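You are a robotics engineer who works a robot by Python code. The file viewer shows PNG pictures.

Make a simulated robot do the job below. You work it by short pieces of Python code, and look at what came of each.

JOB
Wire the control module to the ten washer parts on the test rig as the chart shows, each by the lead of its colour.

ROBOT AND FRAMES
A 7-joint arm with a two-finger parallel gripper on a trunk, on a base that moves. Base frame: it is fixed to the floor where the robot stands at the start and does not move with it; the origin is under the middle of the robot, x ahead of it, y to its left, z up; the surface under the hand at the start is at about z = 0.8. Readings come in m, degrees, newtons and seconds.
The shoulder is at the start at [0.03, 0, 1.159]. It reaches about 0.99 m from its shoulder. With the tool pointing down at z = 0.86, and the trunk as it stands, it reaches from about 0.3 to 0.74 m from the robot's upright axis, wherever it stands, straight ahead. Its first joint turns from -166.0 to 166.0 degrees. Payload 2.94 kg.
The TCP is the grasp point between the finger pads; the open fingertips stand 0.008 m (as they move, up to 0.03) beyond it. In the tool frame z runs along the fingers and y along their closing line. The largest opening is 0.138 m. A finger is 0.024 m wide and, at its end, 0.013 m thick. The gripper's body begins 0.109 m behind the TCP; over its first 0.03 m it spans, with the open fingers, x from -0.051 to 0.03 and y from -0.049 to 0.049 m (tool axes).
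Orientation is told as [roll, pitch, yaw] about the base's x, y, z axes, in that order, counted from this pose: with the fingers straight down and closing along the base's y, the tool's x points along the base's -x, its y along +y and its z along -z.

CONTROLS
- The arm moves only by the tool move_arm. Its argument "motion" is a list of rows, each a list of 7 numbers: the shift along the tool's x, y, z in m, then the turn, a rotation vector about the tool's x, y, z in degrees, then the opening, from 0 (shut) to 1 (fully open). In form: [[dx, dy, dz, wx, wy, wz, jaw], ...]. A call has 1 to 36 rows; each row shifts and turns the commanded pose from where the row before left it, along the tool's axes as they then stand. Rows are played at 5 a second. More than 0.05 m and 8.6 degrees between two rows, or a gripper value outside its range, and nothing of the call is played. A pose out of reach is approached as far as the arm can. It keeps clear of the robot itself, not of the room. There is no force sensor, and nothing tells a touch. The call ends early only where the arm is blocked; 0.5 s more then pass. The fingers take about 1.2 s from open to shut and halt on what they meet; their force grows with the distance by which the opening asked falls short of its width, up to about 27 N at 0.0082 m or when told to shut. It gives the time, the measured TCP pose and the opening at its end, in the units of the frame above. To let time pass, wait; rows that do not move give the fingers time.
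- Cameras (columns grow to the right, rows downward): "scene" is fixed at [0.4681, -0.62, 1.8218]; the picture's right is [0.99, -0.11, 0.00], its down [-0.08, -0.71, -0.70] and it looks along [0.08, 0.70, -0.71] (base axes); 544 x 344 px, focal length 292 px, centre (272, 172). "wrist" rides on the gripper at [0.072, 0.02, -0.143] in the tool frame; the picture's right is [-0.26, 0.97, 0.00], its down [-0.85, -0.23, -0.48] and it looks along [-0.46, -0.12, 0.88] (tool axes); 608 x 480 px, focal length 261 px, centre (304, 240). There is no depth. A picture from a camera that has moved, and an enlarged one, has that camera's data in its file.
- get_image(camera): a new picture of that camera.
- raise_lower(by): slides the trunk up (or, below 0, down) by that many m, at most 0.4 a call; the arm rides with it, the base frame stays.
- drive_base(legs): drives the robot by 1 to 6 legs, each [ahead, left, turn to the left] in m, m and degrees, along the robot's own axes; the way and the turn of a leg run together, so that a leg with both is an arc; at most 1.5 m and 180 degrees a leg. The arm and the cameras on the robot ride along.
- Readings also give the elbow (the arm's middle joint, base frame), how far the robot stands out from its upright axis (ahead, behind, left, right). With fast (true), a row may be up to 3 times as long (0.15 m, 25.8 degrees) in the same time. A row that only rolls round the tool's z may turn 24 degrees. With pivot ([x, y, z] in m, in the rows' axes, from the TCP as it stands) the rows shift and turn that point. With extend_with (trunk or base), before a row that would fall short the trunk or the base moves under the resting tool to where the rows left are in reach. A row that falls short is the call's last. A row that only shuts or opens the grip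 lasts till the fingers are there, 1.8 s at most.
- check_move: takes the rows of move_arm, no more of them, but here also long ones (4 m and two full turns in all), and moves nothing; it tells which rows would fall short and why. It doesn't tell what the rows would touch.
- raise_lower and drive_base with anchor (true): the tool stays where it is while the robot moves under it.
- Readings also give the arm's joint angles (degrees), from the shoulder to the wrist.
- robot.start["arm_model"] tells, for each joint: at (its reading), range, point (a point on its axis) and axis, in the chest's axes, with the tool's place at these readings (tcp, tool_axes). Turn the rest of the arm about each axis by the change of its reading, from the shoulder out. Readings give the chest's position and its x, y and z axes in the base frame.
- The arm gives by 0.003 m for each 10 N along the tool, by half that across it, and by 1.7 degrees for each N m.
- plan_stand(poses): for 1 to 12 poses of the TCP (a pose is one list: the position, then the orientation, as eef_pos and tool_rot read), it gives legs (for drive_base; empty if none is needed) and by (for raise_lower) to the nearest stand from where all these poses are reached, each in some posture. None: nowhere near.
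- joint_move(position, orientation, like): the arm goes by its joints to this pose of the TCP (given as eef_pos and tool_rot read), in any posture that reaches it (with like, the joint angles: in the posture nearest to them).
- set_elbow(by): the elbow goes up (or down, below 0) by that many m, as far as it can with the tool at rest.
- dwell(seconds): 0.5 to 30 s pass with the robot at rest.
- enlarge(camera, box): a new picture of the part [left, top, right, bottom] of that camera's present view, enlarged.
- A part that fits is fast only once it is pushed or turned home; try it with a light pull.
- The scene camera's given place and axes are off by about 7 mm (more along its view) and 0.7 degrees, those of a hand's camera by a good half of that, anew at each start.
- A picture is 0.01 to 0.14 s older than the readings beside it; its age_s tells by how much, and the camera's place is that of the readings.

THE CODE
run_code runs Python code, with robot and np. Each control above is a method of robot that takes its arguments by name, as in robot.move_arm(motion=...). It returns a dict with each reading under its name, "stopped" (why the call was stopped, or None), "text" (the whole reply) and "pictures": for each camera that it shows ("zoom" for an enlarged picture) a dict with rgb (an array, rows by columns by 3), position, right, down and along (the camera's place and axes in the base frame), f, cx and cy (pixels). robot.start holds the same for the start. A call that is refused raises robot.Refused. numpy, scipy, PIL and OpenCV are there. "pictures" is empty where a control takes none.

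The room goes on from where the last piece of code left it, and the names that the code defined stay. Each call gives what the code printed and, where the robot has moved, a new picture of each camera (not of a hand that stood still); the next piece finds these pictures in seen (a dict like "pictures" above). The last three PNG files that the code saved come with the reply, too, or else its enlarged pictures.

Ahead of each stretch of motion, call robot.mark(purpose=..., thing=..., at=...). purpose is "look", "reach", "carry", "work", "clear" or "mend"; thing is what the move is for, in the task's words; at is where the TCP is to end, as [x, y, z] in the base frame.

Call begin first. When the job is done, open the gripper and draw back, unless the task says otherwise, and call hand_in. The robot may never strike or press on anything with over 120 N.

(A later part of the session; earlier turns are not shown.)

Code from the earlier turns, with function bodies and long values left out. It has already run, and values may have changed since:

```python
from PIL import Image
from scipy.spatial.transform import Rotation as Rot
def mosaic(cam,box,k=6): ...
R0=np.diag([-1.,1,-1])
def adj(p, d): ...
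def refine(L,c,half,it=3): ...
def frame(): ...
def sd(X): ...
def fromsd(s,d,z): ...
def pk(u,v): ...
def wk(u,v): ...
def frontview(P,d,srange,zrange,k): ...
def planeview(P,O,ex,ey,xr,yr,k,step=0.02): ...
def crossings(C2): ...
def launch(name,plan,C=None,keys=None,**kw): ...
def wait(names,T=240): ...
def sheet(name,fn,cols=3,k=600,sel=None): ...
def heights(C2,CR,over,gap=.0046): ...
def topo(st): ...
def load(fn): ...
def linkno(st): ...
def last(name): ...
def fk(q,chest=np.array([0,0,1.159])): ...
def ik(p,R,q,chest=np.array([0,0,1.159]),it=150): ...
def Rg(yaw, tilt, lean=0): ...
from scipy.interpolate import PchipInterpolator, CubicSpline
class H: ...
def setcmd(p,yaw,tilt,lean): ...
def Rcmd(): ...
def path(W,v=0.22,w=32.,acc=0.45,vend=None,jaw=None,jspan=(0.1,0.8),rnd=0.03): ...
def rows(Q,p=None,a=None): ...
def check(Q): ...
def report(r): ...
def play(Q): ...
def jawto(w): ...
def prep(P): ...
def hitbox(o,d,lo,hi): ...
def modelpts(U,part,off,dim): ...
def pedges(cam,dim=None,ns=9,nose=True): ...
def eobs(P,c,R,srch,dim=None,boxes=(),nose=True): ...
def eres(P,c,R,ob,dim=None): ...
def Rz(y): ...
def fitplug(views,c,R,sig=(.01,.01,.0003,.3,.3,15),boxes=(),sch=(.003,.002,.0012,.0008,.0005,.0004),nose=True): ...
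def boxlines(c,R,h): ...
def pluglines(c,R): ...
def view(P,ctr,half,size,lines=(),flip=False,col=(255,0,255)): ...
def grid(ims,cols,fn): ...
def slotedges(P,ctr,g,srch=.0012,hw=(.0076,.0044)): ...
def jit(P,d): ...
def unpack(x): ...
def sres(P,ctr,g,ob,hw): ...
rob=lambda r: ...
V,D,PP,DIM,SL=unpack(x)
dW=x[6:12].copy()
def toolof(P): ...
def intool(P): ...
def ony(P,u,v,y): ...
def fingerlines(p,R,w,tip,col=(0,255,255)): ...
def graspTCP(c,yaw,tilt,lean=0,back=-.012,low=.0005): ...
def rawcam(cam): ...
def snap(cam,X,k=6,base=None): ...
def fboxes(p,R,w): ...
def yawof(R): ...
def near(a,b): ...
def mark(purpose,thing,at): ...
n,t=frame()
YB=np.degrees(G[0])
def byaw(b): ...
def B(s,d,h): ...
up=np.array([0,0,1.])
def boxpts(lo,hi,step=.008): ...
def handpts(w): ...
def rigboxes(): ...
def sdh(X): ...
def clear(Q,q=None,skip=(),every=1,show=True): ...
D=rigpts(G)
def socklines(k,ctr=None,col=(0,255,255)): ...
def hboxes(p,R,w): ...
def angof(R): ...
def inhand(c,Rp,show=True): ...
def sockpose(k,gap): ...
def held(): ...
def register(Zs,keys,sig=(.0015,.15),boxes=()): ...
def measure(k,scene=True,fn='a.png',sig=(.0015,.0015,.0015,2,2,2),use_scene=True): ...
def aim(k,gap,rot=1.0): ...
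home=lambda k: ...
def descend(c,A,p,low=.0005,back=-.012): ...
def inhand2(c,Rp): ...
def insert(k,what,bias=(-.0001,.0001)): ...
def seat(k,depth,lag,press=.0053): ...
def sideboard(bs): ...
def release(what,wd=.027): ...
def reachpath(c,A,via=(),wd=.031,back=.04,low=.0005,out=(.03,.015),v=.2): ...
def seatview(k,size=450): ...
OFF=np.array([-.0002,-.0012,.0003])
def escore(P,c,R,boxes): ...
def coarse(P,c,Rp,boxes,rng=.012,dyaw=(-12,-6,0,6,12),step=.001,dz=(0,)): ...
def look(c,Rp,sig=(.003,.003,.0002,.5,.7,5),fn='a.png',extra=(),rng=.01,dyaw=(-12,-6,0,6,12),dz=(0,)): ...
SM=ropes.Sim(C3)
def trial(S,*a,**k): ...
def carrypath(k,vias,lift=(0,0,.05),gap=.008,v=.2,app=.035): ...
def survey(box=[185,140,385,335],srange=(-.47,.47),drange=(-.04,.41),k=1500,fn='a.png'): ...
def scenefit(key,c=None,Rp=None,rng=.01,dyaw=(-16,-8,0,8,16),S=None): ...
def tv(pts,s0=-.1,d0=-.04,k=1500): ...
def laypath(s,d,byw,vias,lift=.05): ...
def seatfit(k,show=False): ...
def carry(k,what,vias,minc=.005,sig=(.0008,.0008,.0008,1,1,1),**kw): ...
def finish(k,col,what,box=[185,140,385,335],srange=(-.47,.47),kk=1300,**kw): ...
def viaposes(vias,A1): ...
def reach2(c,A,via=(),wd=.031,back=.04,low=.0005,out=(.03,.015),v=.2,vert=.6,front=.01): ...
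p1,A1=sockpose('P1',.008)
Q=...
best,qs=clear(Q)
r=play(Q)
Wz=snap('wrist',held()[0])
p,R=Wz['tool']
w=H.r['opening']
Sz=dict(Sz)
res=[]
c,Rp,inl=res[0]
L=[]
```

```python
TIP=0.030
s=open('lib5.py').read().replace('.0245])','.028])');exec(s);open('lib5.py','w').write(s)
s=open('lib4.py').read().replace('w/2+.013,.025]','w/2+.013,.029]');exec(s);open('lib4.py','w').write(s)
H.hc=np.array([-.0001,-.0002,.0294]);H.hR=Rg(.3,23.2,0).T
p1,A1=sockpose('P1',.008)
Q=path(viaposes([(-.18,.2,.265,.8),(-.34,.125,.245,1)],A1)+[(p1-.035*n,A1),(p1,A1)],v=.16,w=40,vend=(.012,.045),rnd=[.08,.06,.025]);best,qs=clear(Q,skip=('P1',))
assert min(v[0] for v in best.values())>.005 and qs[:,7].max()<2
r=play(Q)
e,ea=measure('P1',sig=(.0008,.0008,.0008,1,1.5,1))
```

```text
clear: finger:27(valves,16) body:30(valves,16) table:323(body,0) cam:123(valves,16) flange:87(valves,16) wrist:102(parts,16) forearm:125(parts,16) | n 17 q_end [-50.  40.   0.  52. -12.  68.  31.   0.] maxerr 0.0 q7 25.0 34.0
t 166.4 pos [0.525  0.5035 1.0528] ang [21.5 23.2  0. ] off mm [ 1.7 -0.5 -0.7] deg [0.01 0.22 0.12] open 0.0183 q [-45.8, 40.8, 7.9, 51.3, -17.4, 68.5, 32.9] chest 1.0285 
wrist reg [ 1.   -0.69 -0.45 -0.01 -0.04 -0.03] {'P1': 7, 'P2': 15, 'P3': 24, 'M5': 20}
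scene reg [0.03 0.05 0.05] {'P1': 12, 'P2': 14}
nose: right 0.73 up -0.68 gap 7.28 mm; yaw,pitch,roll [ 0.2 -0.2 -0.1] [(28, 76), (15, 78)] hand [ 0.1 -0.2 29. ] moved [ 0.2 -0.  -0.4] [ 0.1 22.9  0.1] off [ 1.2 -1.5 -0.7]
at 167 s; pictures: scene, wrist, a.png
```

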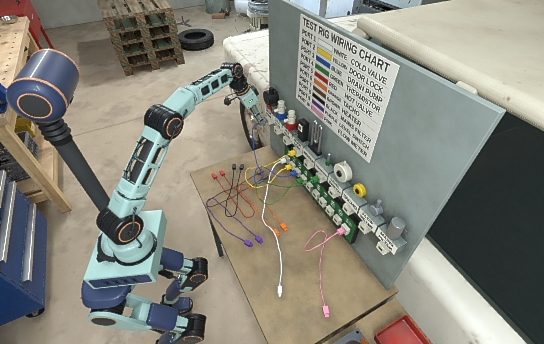

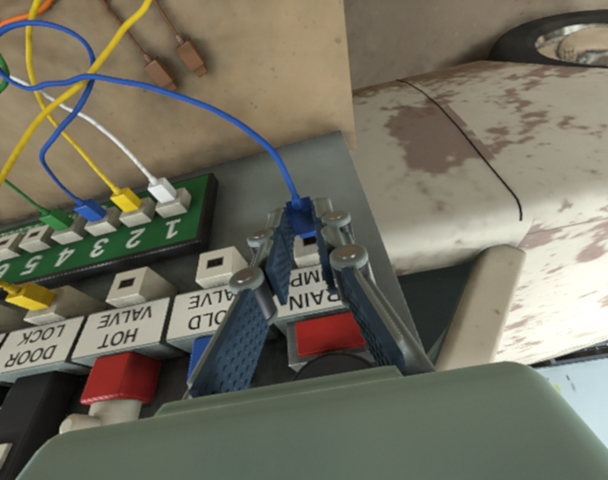

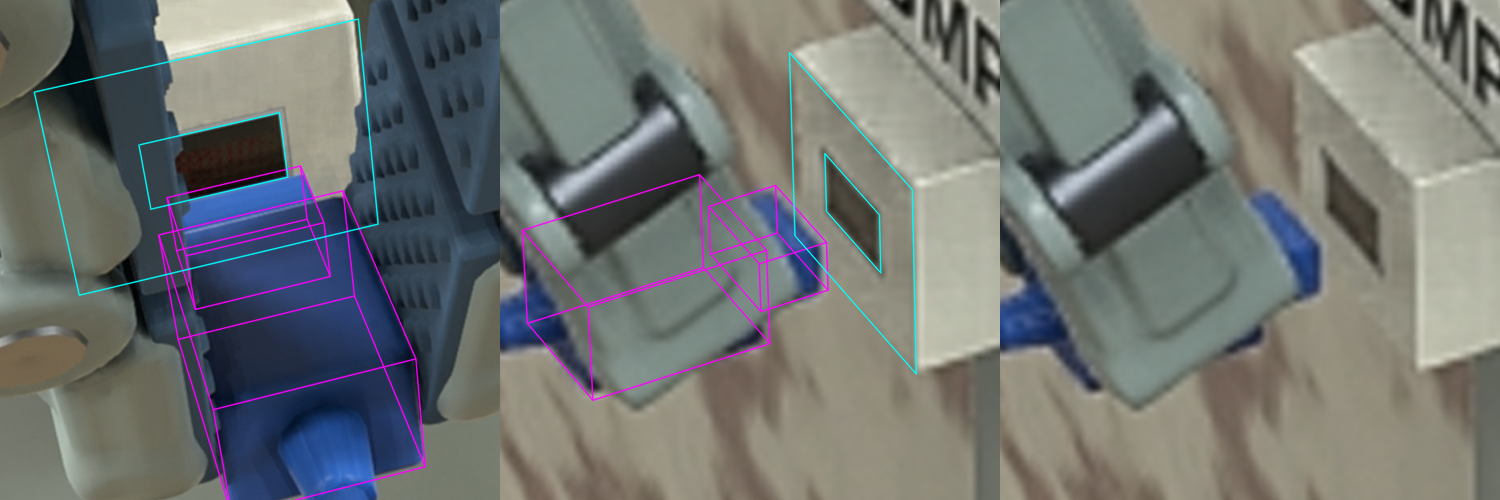

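```python
finish('P1','blue','blue lead plug into DRAIN PUMP',bias=(-.0003,.0005))
```

```text
t 167.9 pos [0.5365 0.5092 1.0541] ang [21.4 23.1  0. ] off mm [-2.  -1.6 -1.1] deg [-0.31  0.4   0.31] open 0.0183 q [-45.7, 43.7, 8.0, 45.8, -17.2, 71.3, 31.7] chest 1.0285 
wrist reg [ 0.11  0.21  0.14  0.02 -0.05  0.  ] {'P2': 24, 'P3': 24, 'M5': 20}
nose: right -0.70 up -0.26 gap -2.32 mm; yaw,pitch,roll [ 0.4  0.7 -0.2] [(30, 76)] hand [ 0.2 -0.2 29.1] moved [0.1 0.  0.1] [-0.1 23.3  0.1] off [-1.7 -2.3 -1. ]
  lag 3.0
t 169.8 pos [0.539  0.5101 1.0541] ang [21.4 23.1  0. ] off mm [ 3.2  0.6 -1.6] deg [0.04 0.   0.28] open 0.0183 q [-45.7, 44.4, 7.8, 44.7, -17.3, 71.1, 31.4] chest 1.0285 
wrist reg [ 0.44 -0.74 -0.73  0.01 -0.    0.03] {'P2': 24, 'P3': 24, 'M5': 20}
scene reg [0.02 0.03 0.03] {'P2': 14}
nose: right -0.45 up -0.34 gap -9.66 mm; yaw,pitch,roll [ 0.6  0.3 -0.1] [(26, 76)] hand [ 0.1 -0.2 29.1] moved [-0.1  0.  -0. ] [-0.3 23.5  0.2] off [ 2.5 -1.  -1.4]
  pull lag -1.4
at 170 s; pictures: scene, wrist, a.png
```

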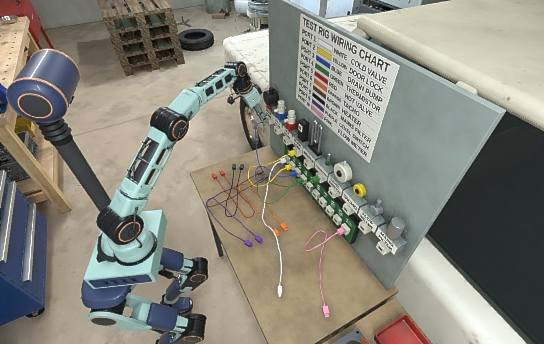

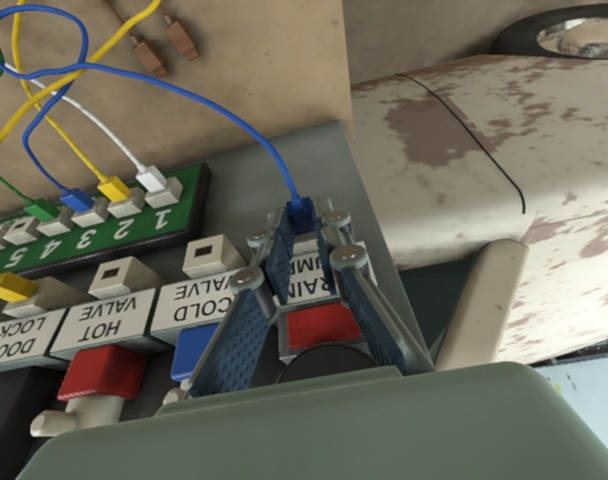

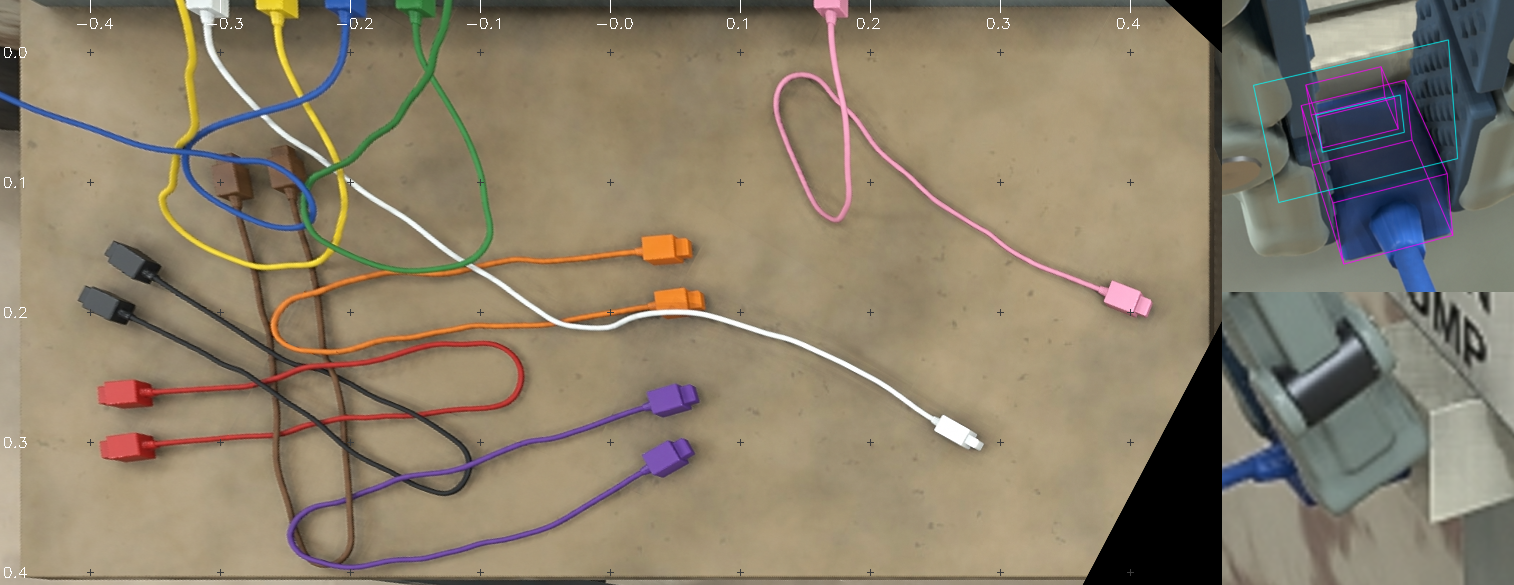

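```python
v=scenefit('pink2',B(.397,.19,DIM[2]/2),Rz(byaw(-20)))
c,Rp=PP['pink2'];th=32
clear([(graspTCP(D['P9']-.012*n,YB,th,0),(YB,th,0),0)],q=[15,45,0,50,20,60,-40],skip=('P9',))
A=(yawof(Rp),th,0)
release('blue lead plug in DRAIN PUMP')
Q,g=reach2(c,A,via=[(B(-.25,.2,.3),(10,25,0)),(B(.1,.26,.22),(-55,30,0))],v=.26,out=(.035,.01),vert=.3);best,qs=clear(Q[1:])
assert min(v[0] for v in best.values())>.005 and qs[:,7].max()<2
mark('reach','pink lead, second plug',g);r=play(Q)
c,Rp,f=look(c,Rp,extra=[seatfit('P1')])
```

```text
pink2 sd [0.395 0.191] yaw -22 moved [-1.7  1.2 -0. ] [(91, 104)]
clear: finger:19(labels,0) body:59(parts,0) table:317(cam,0) cam:151(parts,0) flange:107(parts,0) wrist:119(parts,0) forearm:142(parts,0) | n 1 q_end [ 16.  47.   0.  43.  20.  65. -41.   0.] maxerr 0.0 q7 -41.0 -41.0
t 170.5 pos [0.5397 0.5104 1.0541] ang [21.4 23.1  0. ] off mm [-0.5 -0.5  0.3] deg [-0.   -0.12 -0.16] open 0.0271 q [-45.9, 44.5, 7.7, 44.4, -17.4, 71.4, 32.0] chest 1.0286 
clear: finger:23(valves,0) body:42(valves,0) table:136(cam,20) cam:59(bootM10,20) flange:89(P9,20) wrist:71(P8,20) forearm:72(parts,20) | n 21 q_end [  7.  56.  -2.  57. -33.  67.  96.   0.] maxerr 0.0 q7 30.0 96.0
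Traceback (most recent call last):
  File "code92", line 9, in <module>
    mark('reach','pink lead, second plug',g);r=play(Q)
                                               ~~~~^^^
Refused: row 4 steps farther than a row can; nothing moved
at 171 s; pictures: scene, wrist, 746_zoom.png
```

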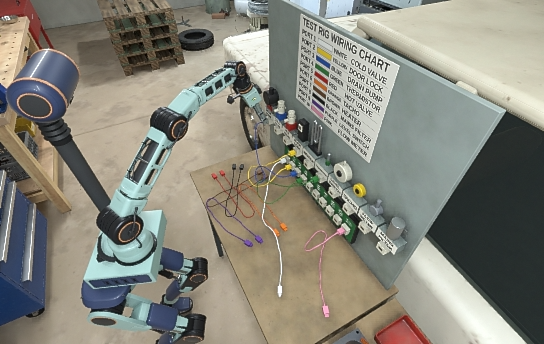

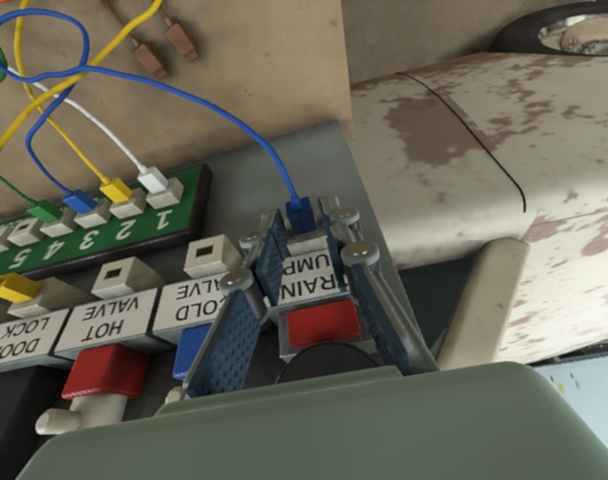

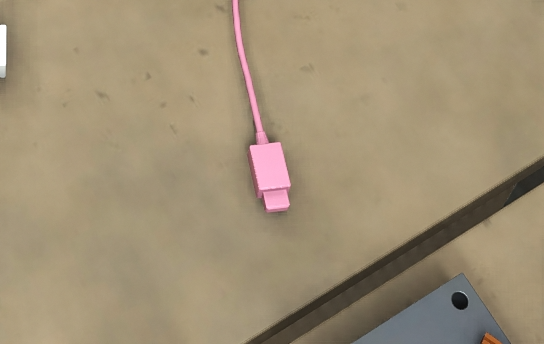

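```python
WP1=adj(mosaic('wrist',[0,0,320,270],k=3),dW);SP1=H.S
Q,g=reach2(c,A,via=[(B(-.25,.2,.3),(10,25,0)),(B(.1,.26,.22),(-55,30,0))],v=.24,out=(.035,.01),vert=.3)
r=play(Q)
c,Rp,f=look(c,Rp,extra=[seatfit('P1')])
```

```text
t 176.0 pos [ 0.6744 -0.2349  0.8708] ang [-91.2  32.    0. ] off mm [-0.1 -0.3 -1.1] deg [-0.   -0.08 -0.14] open 0.0304 q [1.4, 56.7, -14.3, 56.2, -22.0, 65.1, 91.3] chest 1.029 
P1 blue right -0.68 up -0.01 out -0.12 [(54, 59)]
plug moved [0.6 0.1 0.1] h 6.8 [-90.5  -0.3   0.1] [(62, 76)]
at 176 s; pictures: scene, wrist, a.png
```

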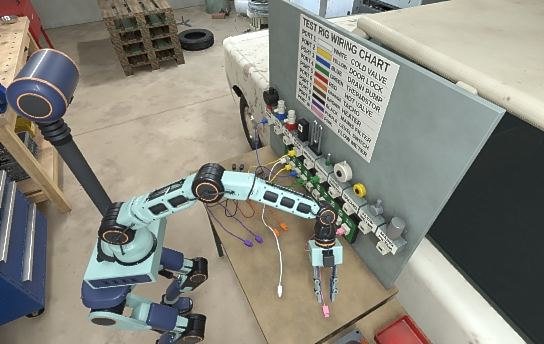

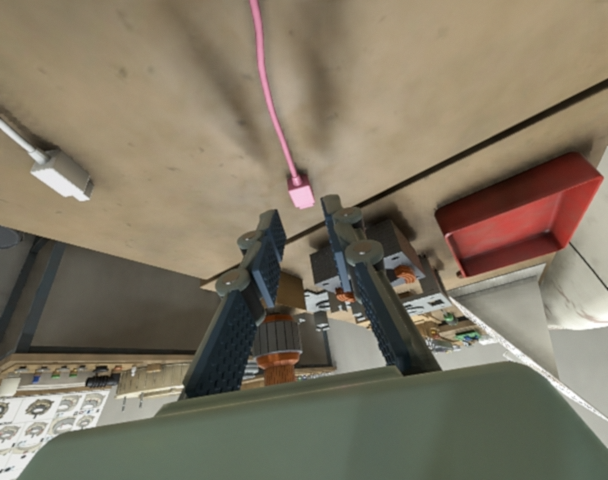

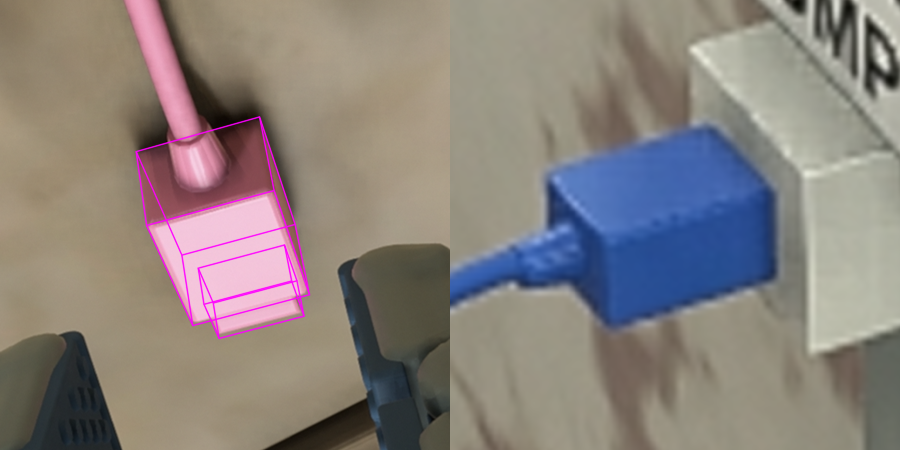

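```python
r=descend(c,(yawof(Rp),th,0),H.lp,low=.0001,back=-.0115);inhand2(c,Rp)
vi=[(.41,.19,.18),(.36,.13,.26)]
SM.move('blue2','P',via=[(.25,.235,.045),(.12,.29,.085),(-.03,.26,.21),(-.18,.2,.265),(-.34,.125,.245)]);SM.move('pink2','P',via=vi)
e,ea=carry('P9','pink lead plug to FLOW METER',[v+(u,) for v,u in zip(vi,(.45,.9))])
```

```text
t 178.2 pos [ 0.6737 -0.2507  0.8329] ang [-90.5  32.    0. ] off mm [ 0.3 -0.6  1.7] deg [-0.1   0.   -0.27] open 0.018 q [2.5, 59.4, -14.6, 57.4, -22.0, 60.7, 91.6] chest 1.029 
in hand [-1.4 -0.  30.4] prior [-1.3  0.4 30.5] yaw,tilt,lean [-0.9 31.7  0. ] [(29, 73)]
clear: finger:34(labels,19) body:74(parts,19) table:106(cam,0) cam:59(bootM10,0) flange:99(P8,0) wrist:71(P8,0) forearm:71(P8,0) | n 20 q_end [ 16.  43.   0.  50.  20.  62. -42.   0.] maxerr 0.0 q7 -44.0 96.0
t 182.7 pos [ 0.7627 -0.124   1.051 ] ang [20.3 31.7  0. ] off mm [-0.1  1.   1.7] deg [-0.05 -0.24 -0.17] open 0.018 q [30.1, 45.7, 31.8, 50.6, -6.7, 60.1, -30.6] chest 1.03 
wrist reg [-0.99  0.96 -0.36 -0.06 -0.    0.04] {'P10': 13, 'P8': 24, 'P7': 24, 'M9': 24}
scene reg [ 0.03  0.04 -0.08] {'P9': 22, 'P10': 22}
nose: right -0.21 up 0.63 gap 8.80 mm; yaw,pitch,roll [-1.2 -0.6  0.1] [(31, 73), (13, 80)] hand [-1.3 -0.2 30.6] moved [ 0.1 -0.1  0.1] [ 0.2 31.3 -0.2] off [-1.3 -0.7  0.8]
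at 183 s; pictures: scene, wrist, a.png
```

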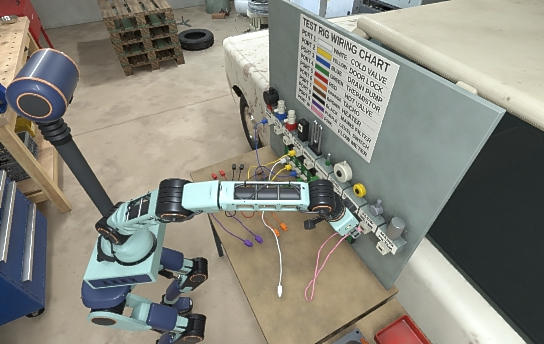

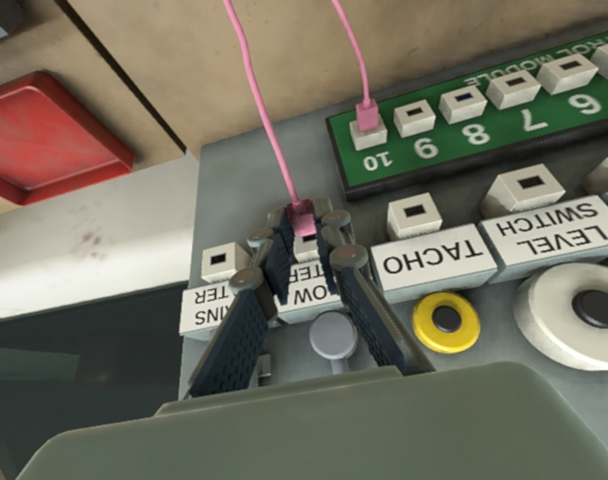

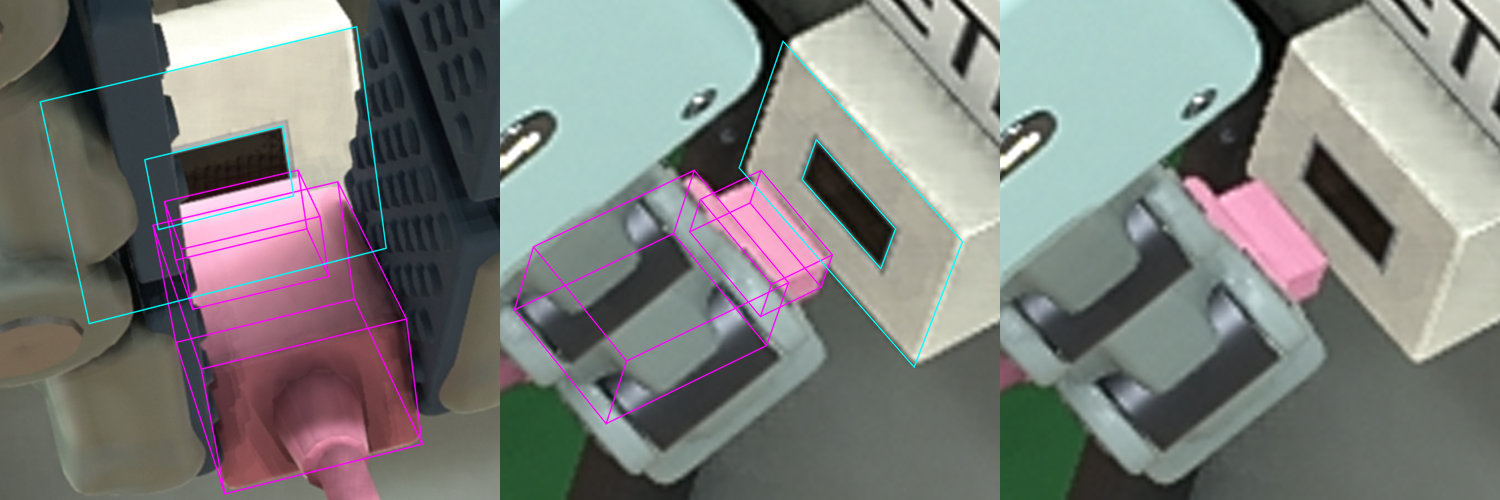

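```python
finish('P9','pink','pink lead plug into FLOW METER',box=[250,225,385,335],srange=(0,.47),bias=(-.0002,.0005))
```

```text
t 184.1 pos [ 0.7765 -0.1193  1.0512] ang [21.2 31.2  0. ] off mm [-3.8 -1.   0.3] deg [-0.36  0.44 -0.28] open 0.018 q [26.8, 49.6, 30.8, 42.2, -8.0, 65.4, -30.6] chest 1.0302 
wrist reg [-0.4  -0.56 -0.79 -0.04 -0.08  0.03] {'P10': 24, 'P8': 24, 'P7': 24, 'M9': 24}
nose: right 0.69 up 0.31 gap -1.32 mm; yaw,pitch,roll [-0.7  0.6  0. ] [(29, 73)] hand [-1.2 -0.2 30.6] moved [ 0.1 -0.   0. ] [ 0.4 31.2 -0.2] off [-4.5 -2.7  1.3]
  lag 3.7
t 185.9 pos [ 0.7791 -0.1183  1.0512] ang [21.2 31.2  0. ] off mm [0.2 0.8 0.7] deg [-0.03 -0.18 -0.13] open 0.018 q [26.4, 50.3, 30.9, 41.3, -7.9, 65.0, -30.8] chest 1.0303 
wrist reg [-0.24  0.19  0.18 -0.   -0.02 -0.06] {'P10': 24, 'P8': 24, 'P7': 24, 'M9': 24}
scene reg [ 0.01  0.02 -0.03] {'P10': 22}
nose: right 0.21 up 0.38 gap -8.97 mm; yaw,pitch,roll [-0.7 -0.3  0. ] [(28, 73)] hand [-1.2 -0.2 30.5] moved [-0.  -0.  -0.1] [ 0.6 31.  -0.1] off [-0.5 -0.7  0.7]
  pull lag -0.7
at 186 s; pictures: scene, wrist, a.png
```

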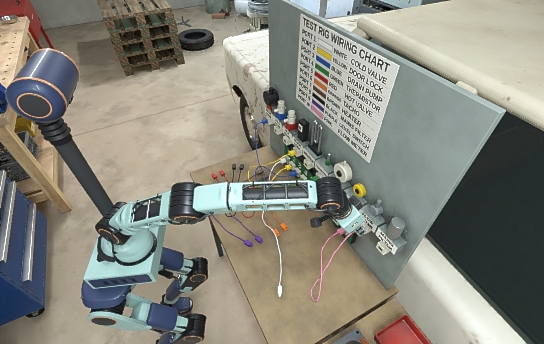

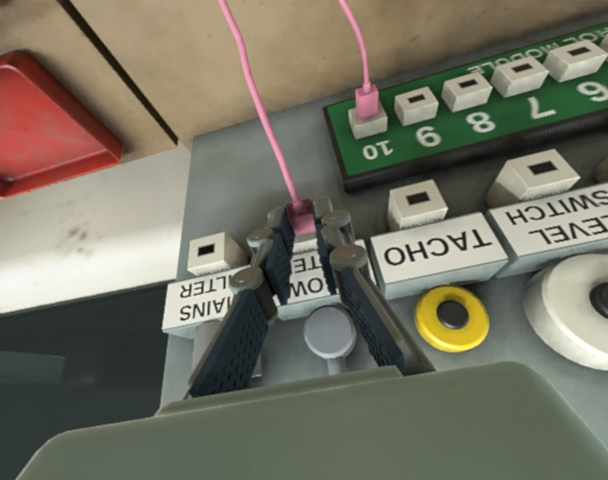

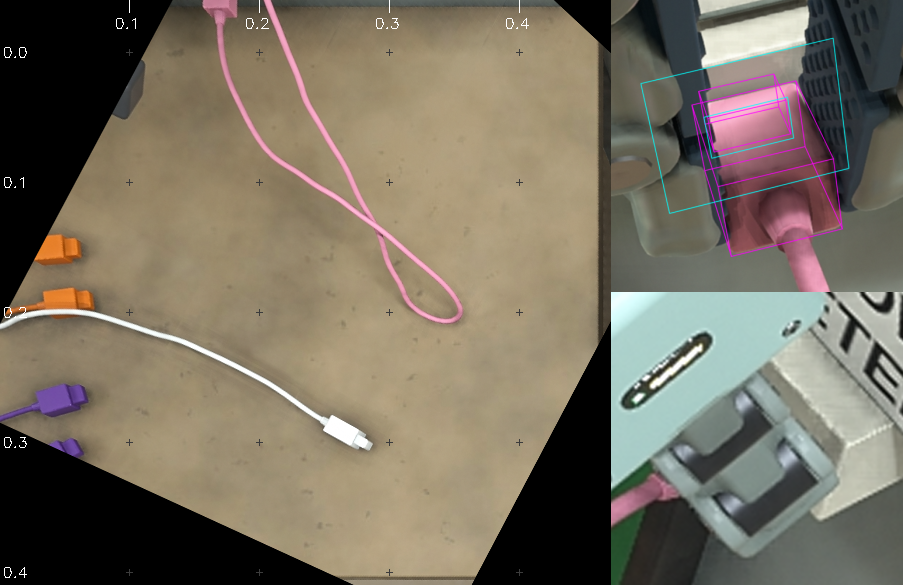

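```python
import os
import inspect
im=survey(k=1900)
c=B(.267,.293,.009)
S=snap('scene',c)
grid([view(S,c,.035,600),view(snap('scene',D['M1']),D['M1'],.035,600),view(snap('scene',D['P2']),D['P2'],.07,600)],3,'b.png')
S0=rawcam('scene');Image.fromarray(mosaic('scene',[150,60,420,340])['rgb']).resize((1500,1555)).save('c.png')
```

```text
at 186 s; pictures: a.png, b.png, c.png
```

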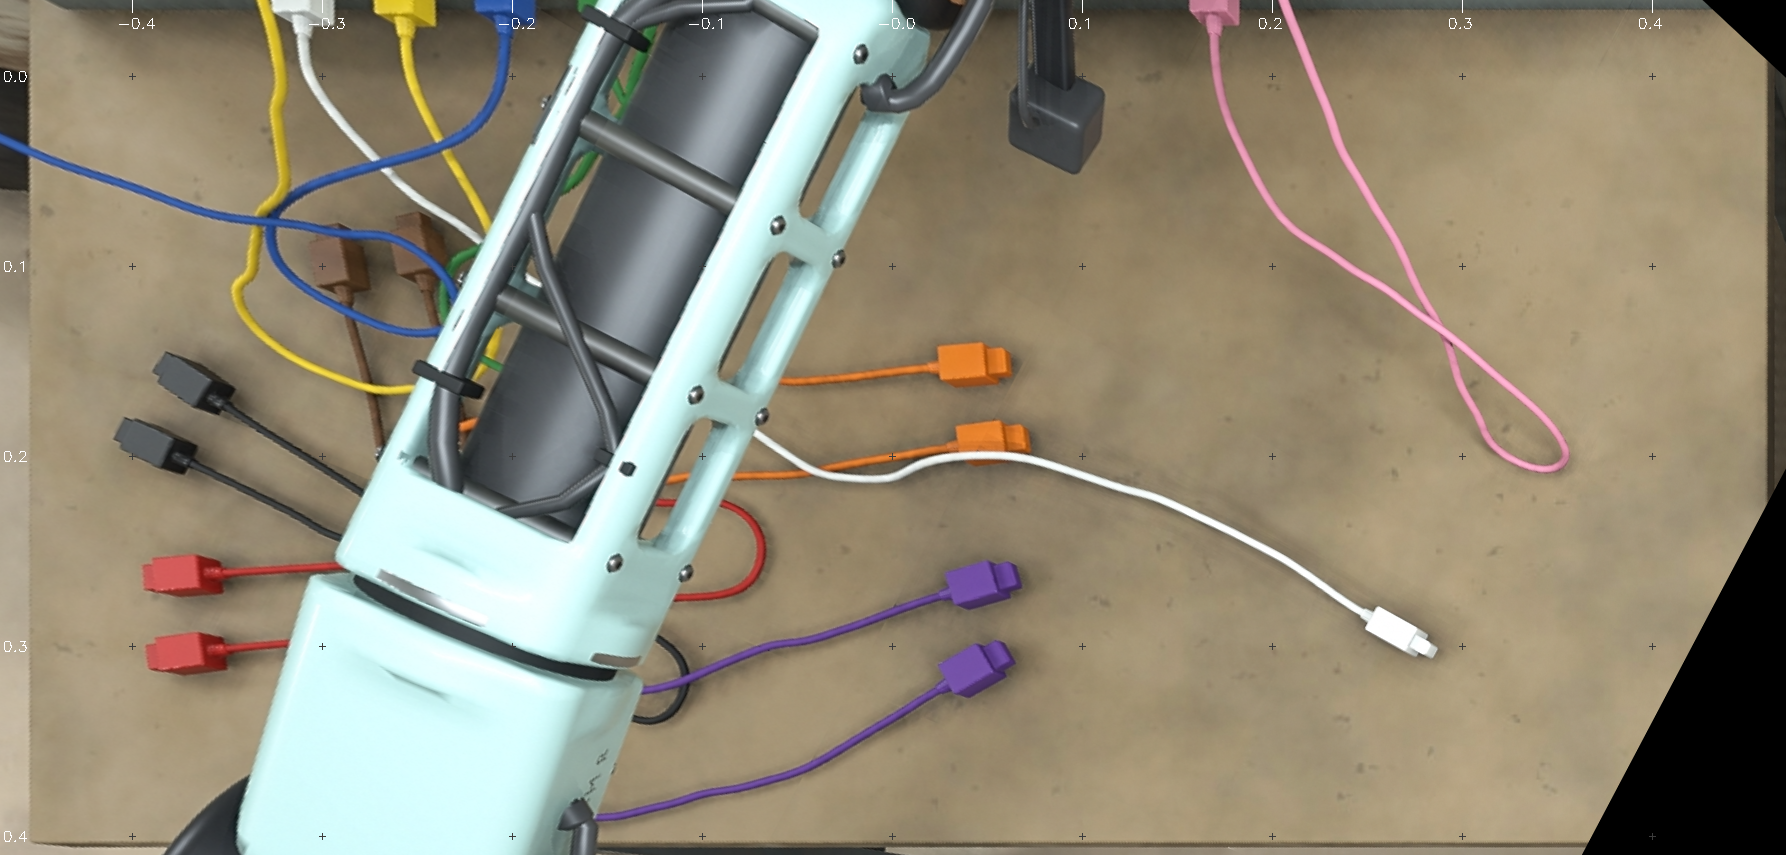

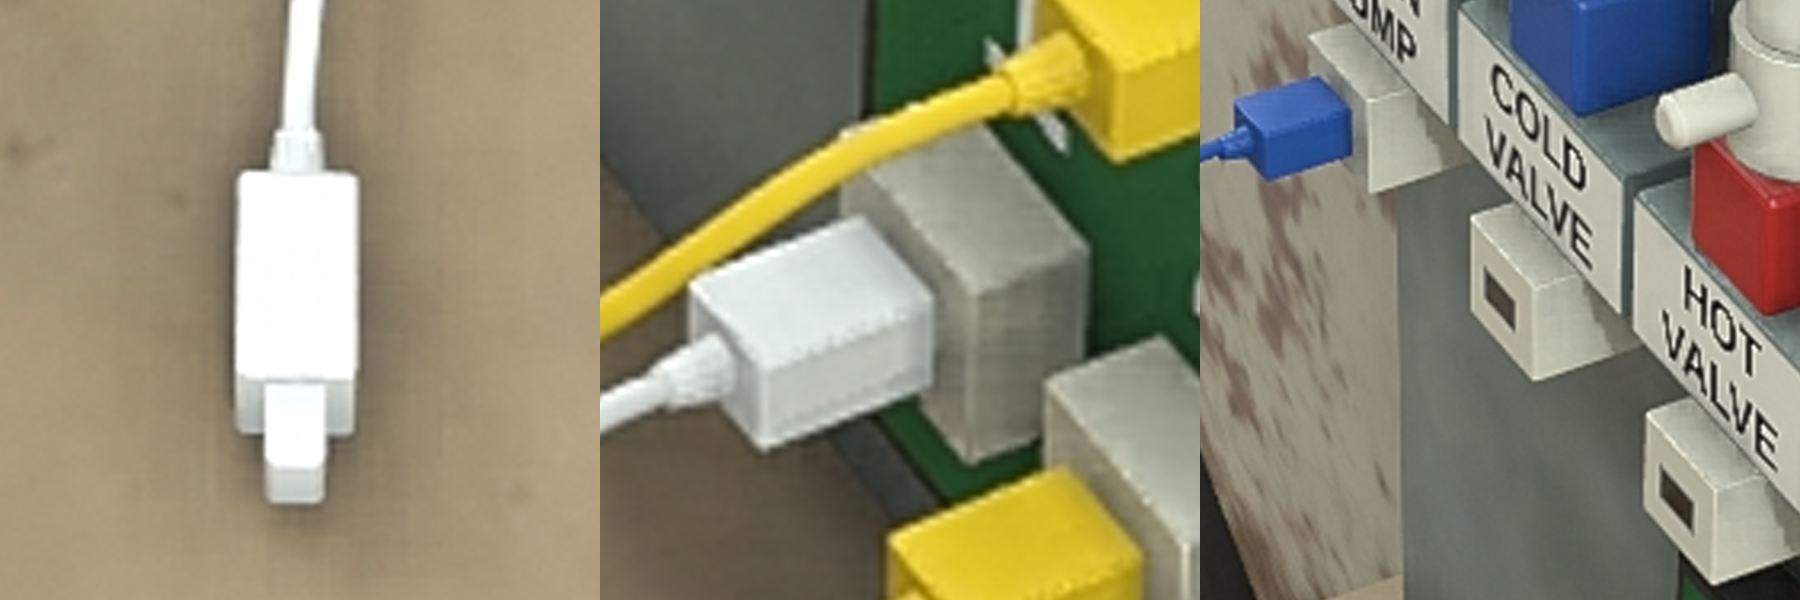

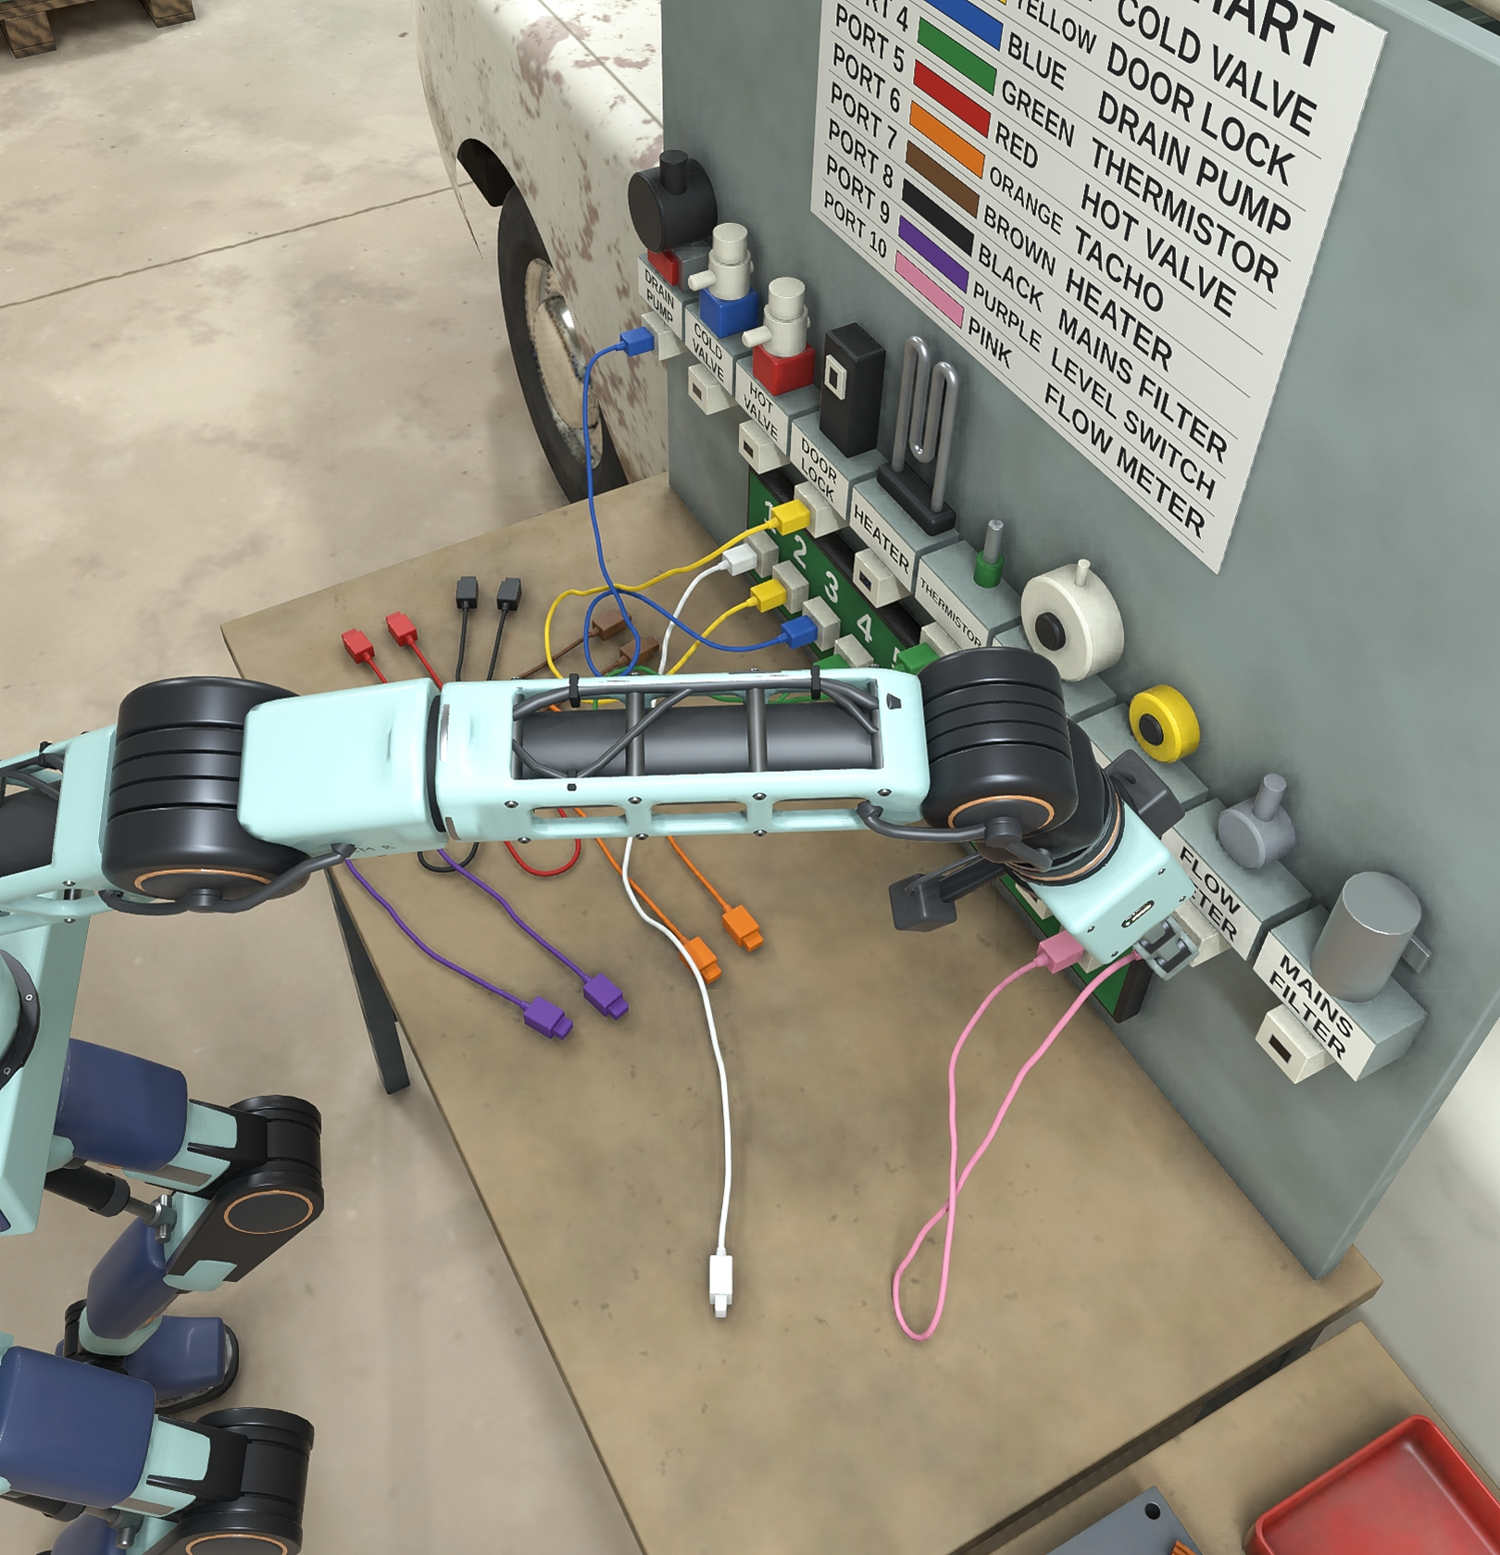

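```python
Rx=lambda a:Rot.from_euler('x',a,degrees=True).as_matrix()
Ry=lambda a:Rot.from_euler('y',a,degrees=True).as_matrix()
R0N=R0.copy()
c=B(.264,.292,DIM[1]/2);Rp=Rz(byaw(-27))@Rx(-90)
S=snap('scene',c);res=[]
for sc,c1,R1 in coarse(S,c,Rp,(),.01,(-8,0,8))[:4]: res.append(fitplug([S],c1,R1,sig=(.003,.003,.0002,.5,5,.5),sch=(.0015,.001,.0008)))
c,Rp,inl=max(res,key=lambda r:r[2][0][0]);print(c,sd(c),yawof(Rp),inl);PP['white1']=(c,Rp)
grid([view(S,c,.03,500,pluglines(c,Rp))],1,'a.png')
Image.fromarray(WP1['rgb']).save('b.png');Image.fromarray(SP1['rgb']).save('c.png');print(WP1['rgb'].shape,SP1['rgb'].shape,sdh(WP1['position'][None]),sdh(SP1['position'][None]))
```

```text
[ 0.5315 -0.1869  0.8107] [0.2672 0.2937] -97.29044131871194 [(107, 107)]
(810, 960, 3) (1170, 1200, 3) [[-0.3995  0.1574  0.3562]] [[0.6362 0.5071 1.0141]]
at 186 s; pictures: a.png, b.png, c.png
```

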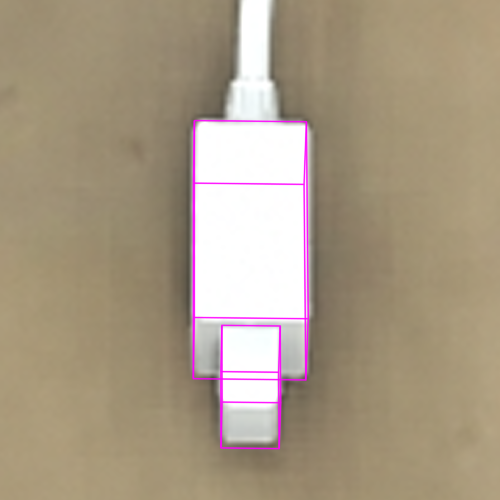

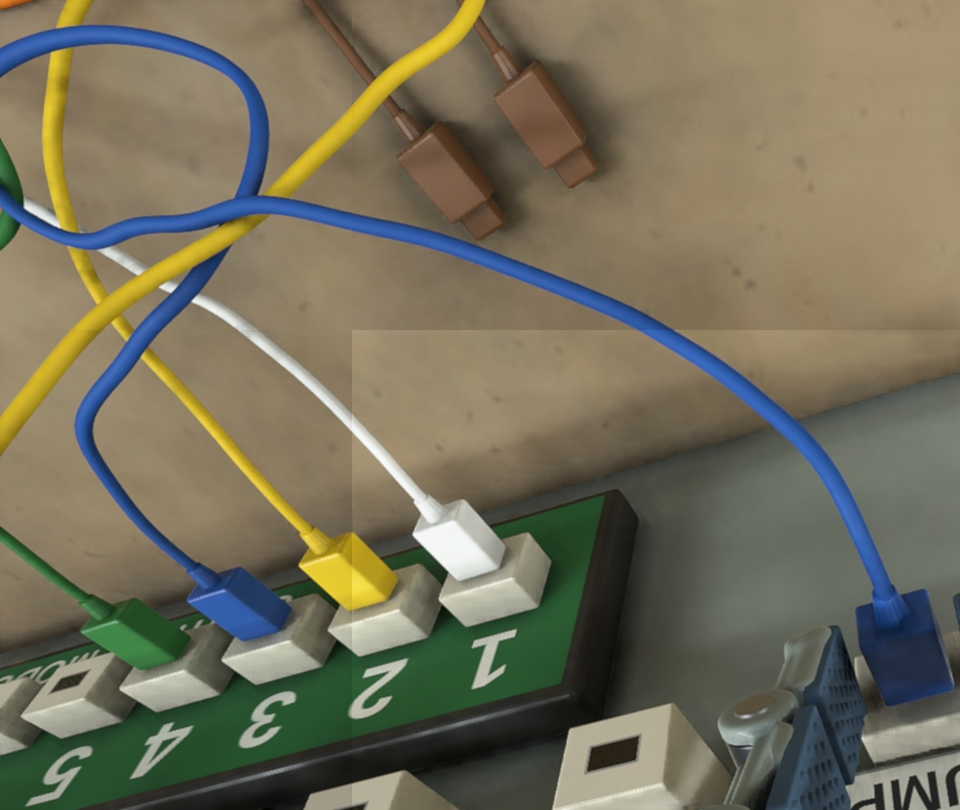

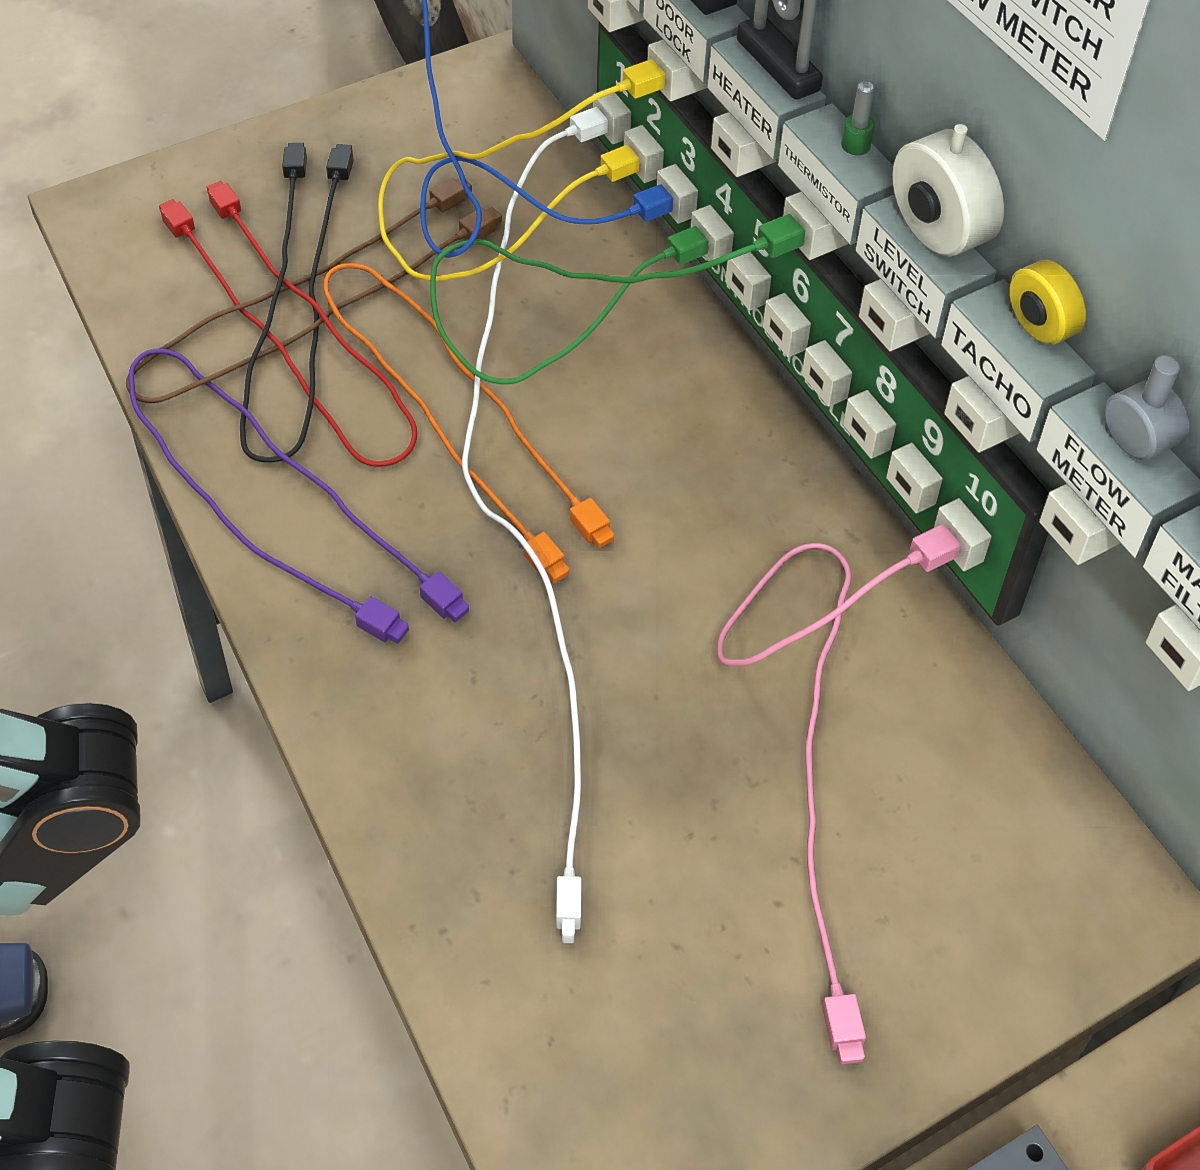

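```python
def ray(P,uv):
    uv=np.atleast_2d(np.asarray(uv,float));d=P['along']+((uv[:,0]-P['cx'])/P['f'])[:,None]*P['right']+((uv[:,1]-P['cy'])/P['f'])[:,None]*P['down'];return d/np.linalg.norm(d,axis=1)[:,None]
def dens(pts,N=200):
    pts=np.array(pts,float);L=np.r_[0,np.cumsum(np.linalg.norm(np.diff(pts,axis=0),axis=1))];return PchipInterpolator(L,pts)(np.linspace(0,L[-1],N))
def tri(P1,pts1,P2,pts2):
    d2=ray(P2,dens(pts2));out=[]
    for d1 in ray(P1,pts1):
        w=P2['position']-P1['position'];b=d2@d1;t1=(w@d1-b*(d2@w))/(1-b*b);t2=t1*b-d2@w
        X=P1['position']+t1[:,None]*d1;e=np.linalg.norm(X-P2['position']-t2[:,None]*d2,axis=1);i=np.argmin(e);out.append(np.r_[X[i],e[i]])
    return np.array(out)
Yl=tri(WP1,[(0,440),(110,310),(240,225),(330,150),(400,70),(470,10)],SP1,[(625,85),(610,92),(530,133),(470,153),(405,160),(382,200),(395,255)])
Bl=tri(WP1,[(650,330),(450,245),(255,207),(90,240)],SP1,[(425,0),(430,80),(450,145),(478,210),(460,252)])
print(np.c_[sdh(Yl[:,:3]),Yl[:,3]].round(3));print(np.c_[sdh(Bl[:,:3]),Bl[:,3]].round(3))
def setR0(Rn):
    global R0
    R=Rcmd();R0=Rn;a=angof(R);H.a=np.array([near(a[0],H.a[0]),a[1],a[2]]);assert abs(Rcmd()-R).max()<1e-6
TW=45
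c,Rp=PP['white1'];yw=yawof(Rp);Rt=Rg(yw,TW,0);g=c+Rz(yw)@[-.008,0,.0005-DIM[1]/2]-Rt@[.012,0,TIP]
for sg in (1,-1):
    Rpl=Rz(yw)@Rx(-90*sg);hc,hR=Rt.T@(c-g),Rt.T@Rpl
    R1=Rz(YB)@hR.T;p1=D['P2']-n*DIM[0]/2-R1@hc
    for nm,X in handpts(.0135).items():
        X=p1+X@R1.T
        ys=dens(np.vstack([B(-.126,.034,.2245),Yl[:,:3]]));bs=dens(np.vstack([B(-.378,.034,.2245),B(-.376,.05,.222),Bl[:,:3]]))
        print(sg,nm,'yellow %.0f blue %.0f'%tuple(1e3*np.linalg.norm(X[:,None]-u[None],axis=2).min() for u in (ys,bs)))
    for q0_ in ([-20,20,0,90,90,60,0],[-20,20,0,90,-90,60,0],[-20,20,0,90,90,-60,0],[-20,20,0,90,-90,-60,0]):
        q,e=ik(p1,R1,q0_,np.array([0,0,1.03]),it=300);print('  ',q.round(),round(e,4),sdh(fk(q,np.array([0,0,1.03]))[2][[3,5]]).round(2).tolist())
q,e=ik(g,Rt,H.r['joint angles'],np.array([0,0,1.03]),it=300);print('pick',q.round(),e)
```

```text
[[-0.175  0.103  0.16   0.   ]
 [-0.204  0.114  0.132  0.   ]
 [-0.232  0.117  0.107  0.   ]
 [-0.256  0.122  0.087  0.   ]
 [-0.278  0.13   0.07   0.   ]
 [-0.298  0.135  0.051  0.   ]]
[[-0.34   0.086  0.168  0.003]
 [-0.297  0.107  0.144  0.   ]
 [-0.208  0.112  0.059  0.   ]
 [-0.218  0.128  0.136  0.   ]]
1 finger yellow 23 blue 44
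1 body yellow 8 blue 40
1 cam yellow 102 blue 104
1 flange yellow 73 blue 97
   [-18.  36.   2. 111. 128.  67. -66.] 0.0 [[-0.08, 0.45, 0.5], [-0.08, 0.23, 0.22]]
   [ -74.  101.  -97.  111. -164.  102.   11.] 0.0439 [[-0.35, 0.45, 0.17], [-0.08, 0.24, 0.22]]
   [-19.  36.   2. 111. -51. -67. 114.] 0.0 [[-0.08, 0.45, 0.5], [-0.08, 0.23, 0.22]]
   [-19.  36.   2. 111. -51. -67. 114.] 0.0 [[-0.08, 0.45, 0.5], [-0.08, 0.23, 0.22]]
-1 finger yellow 129 blue 2
-1 body yellow 140 blue 57
-1 cam yellow 155 blue 102
-1 flange yellow 198 blue 128
   [-30.  96.  98.  70. 164. 115.  -7.] 0.0602 [[-0.18, 0.34, 0.2], [-0.51, 0.24, 0.22]]
   [-66.  56.  -4.  70. -89.  86.  36.] 0.0 [[-0.31, 0.47, 0.4], [-0.51, 0.23, 0.22]]
   [ -65.   56.   -2.   70.   90.  -87. -144.] 0.0 [[-0.31, 0.46, 0.4], [-0.51, 0.23, 0.22]]
   [ -65.   56.   -2.   70.   90.  -87. -144.] 0.0 [[-0.31, 0.46, 0.4], [-0.51, 0.23, 0.22]]
pick [ -5.  44.  -4.  95. -49.  62. 132.] 7.158774734376123e-16
at 186 s; pictures: none, as the robot has not moved
```

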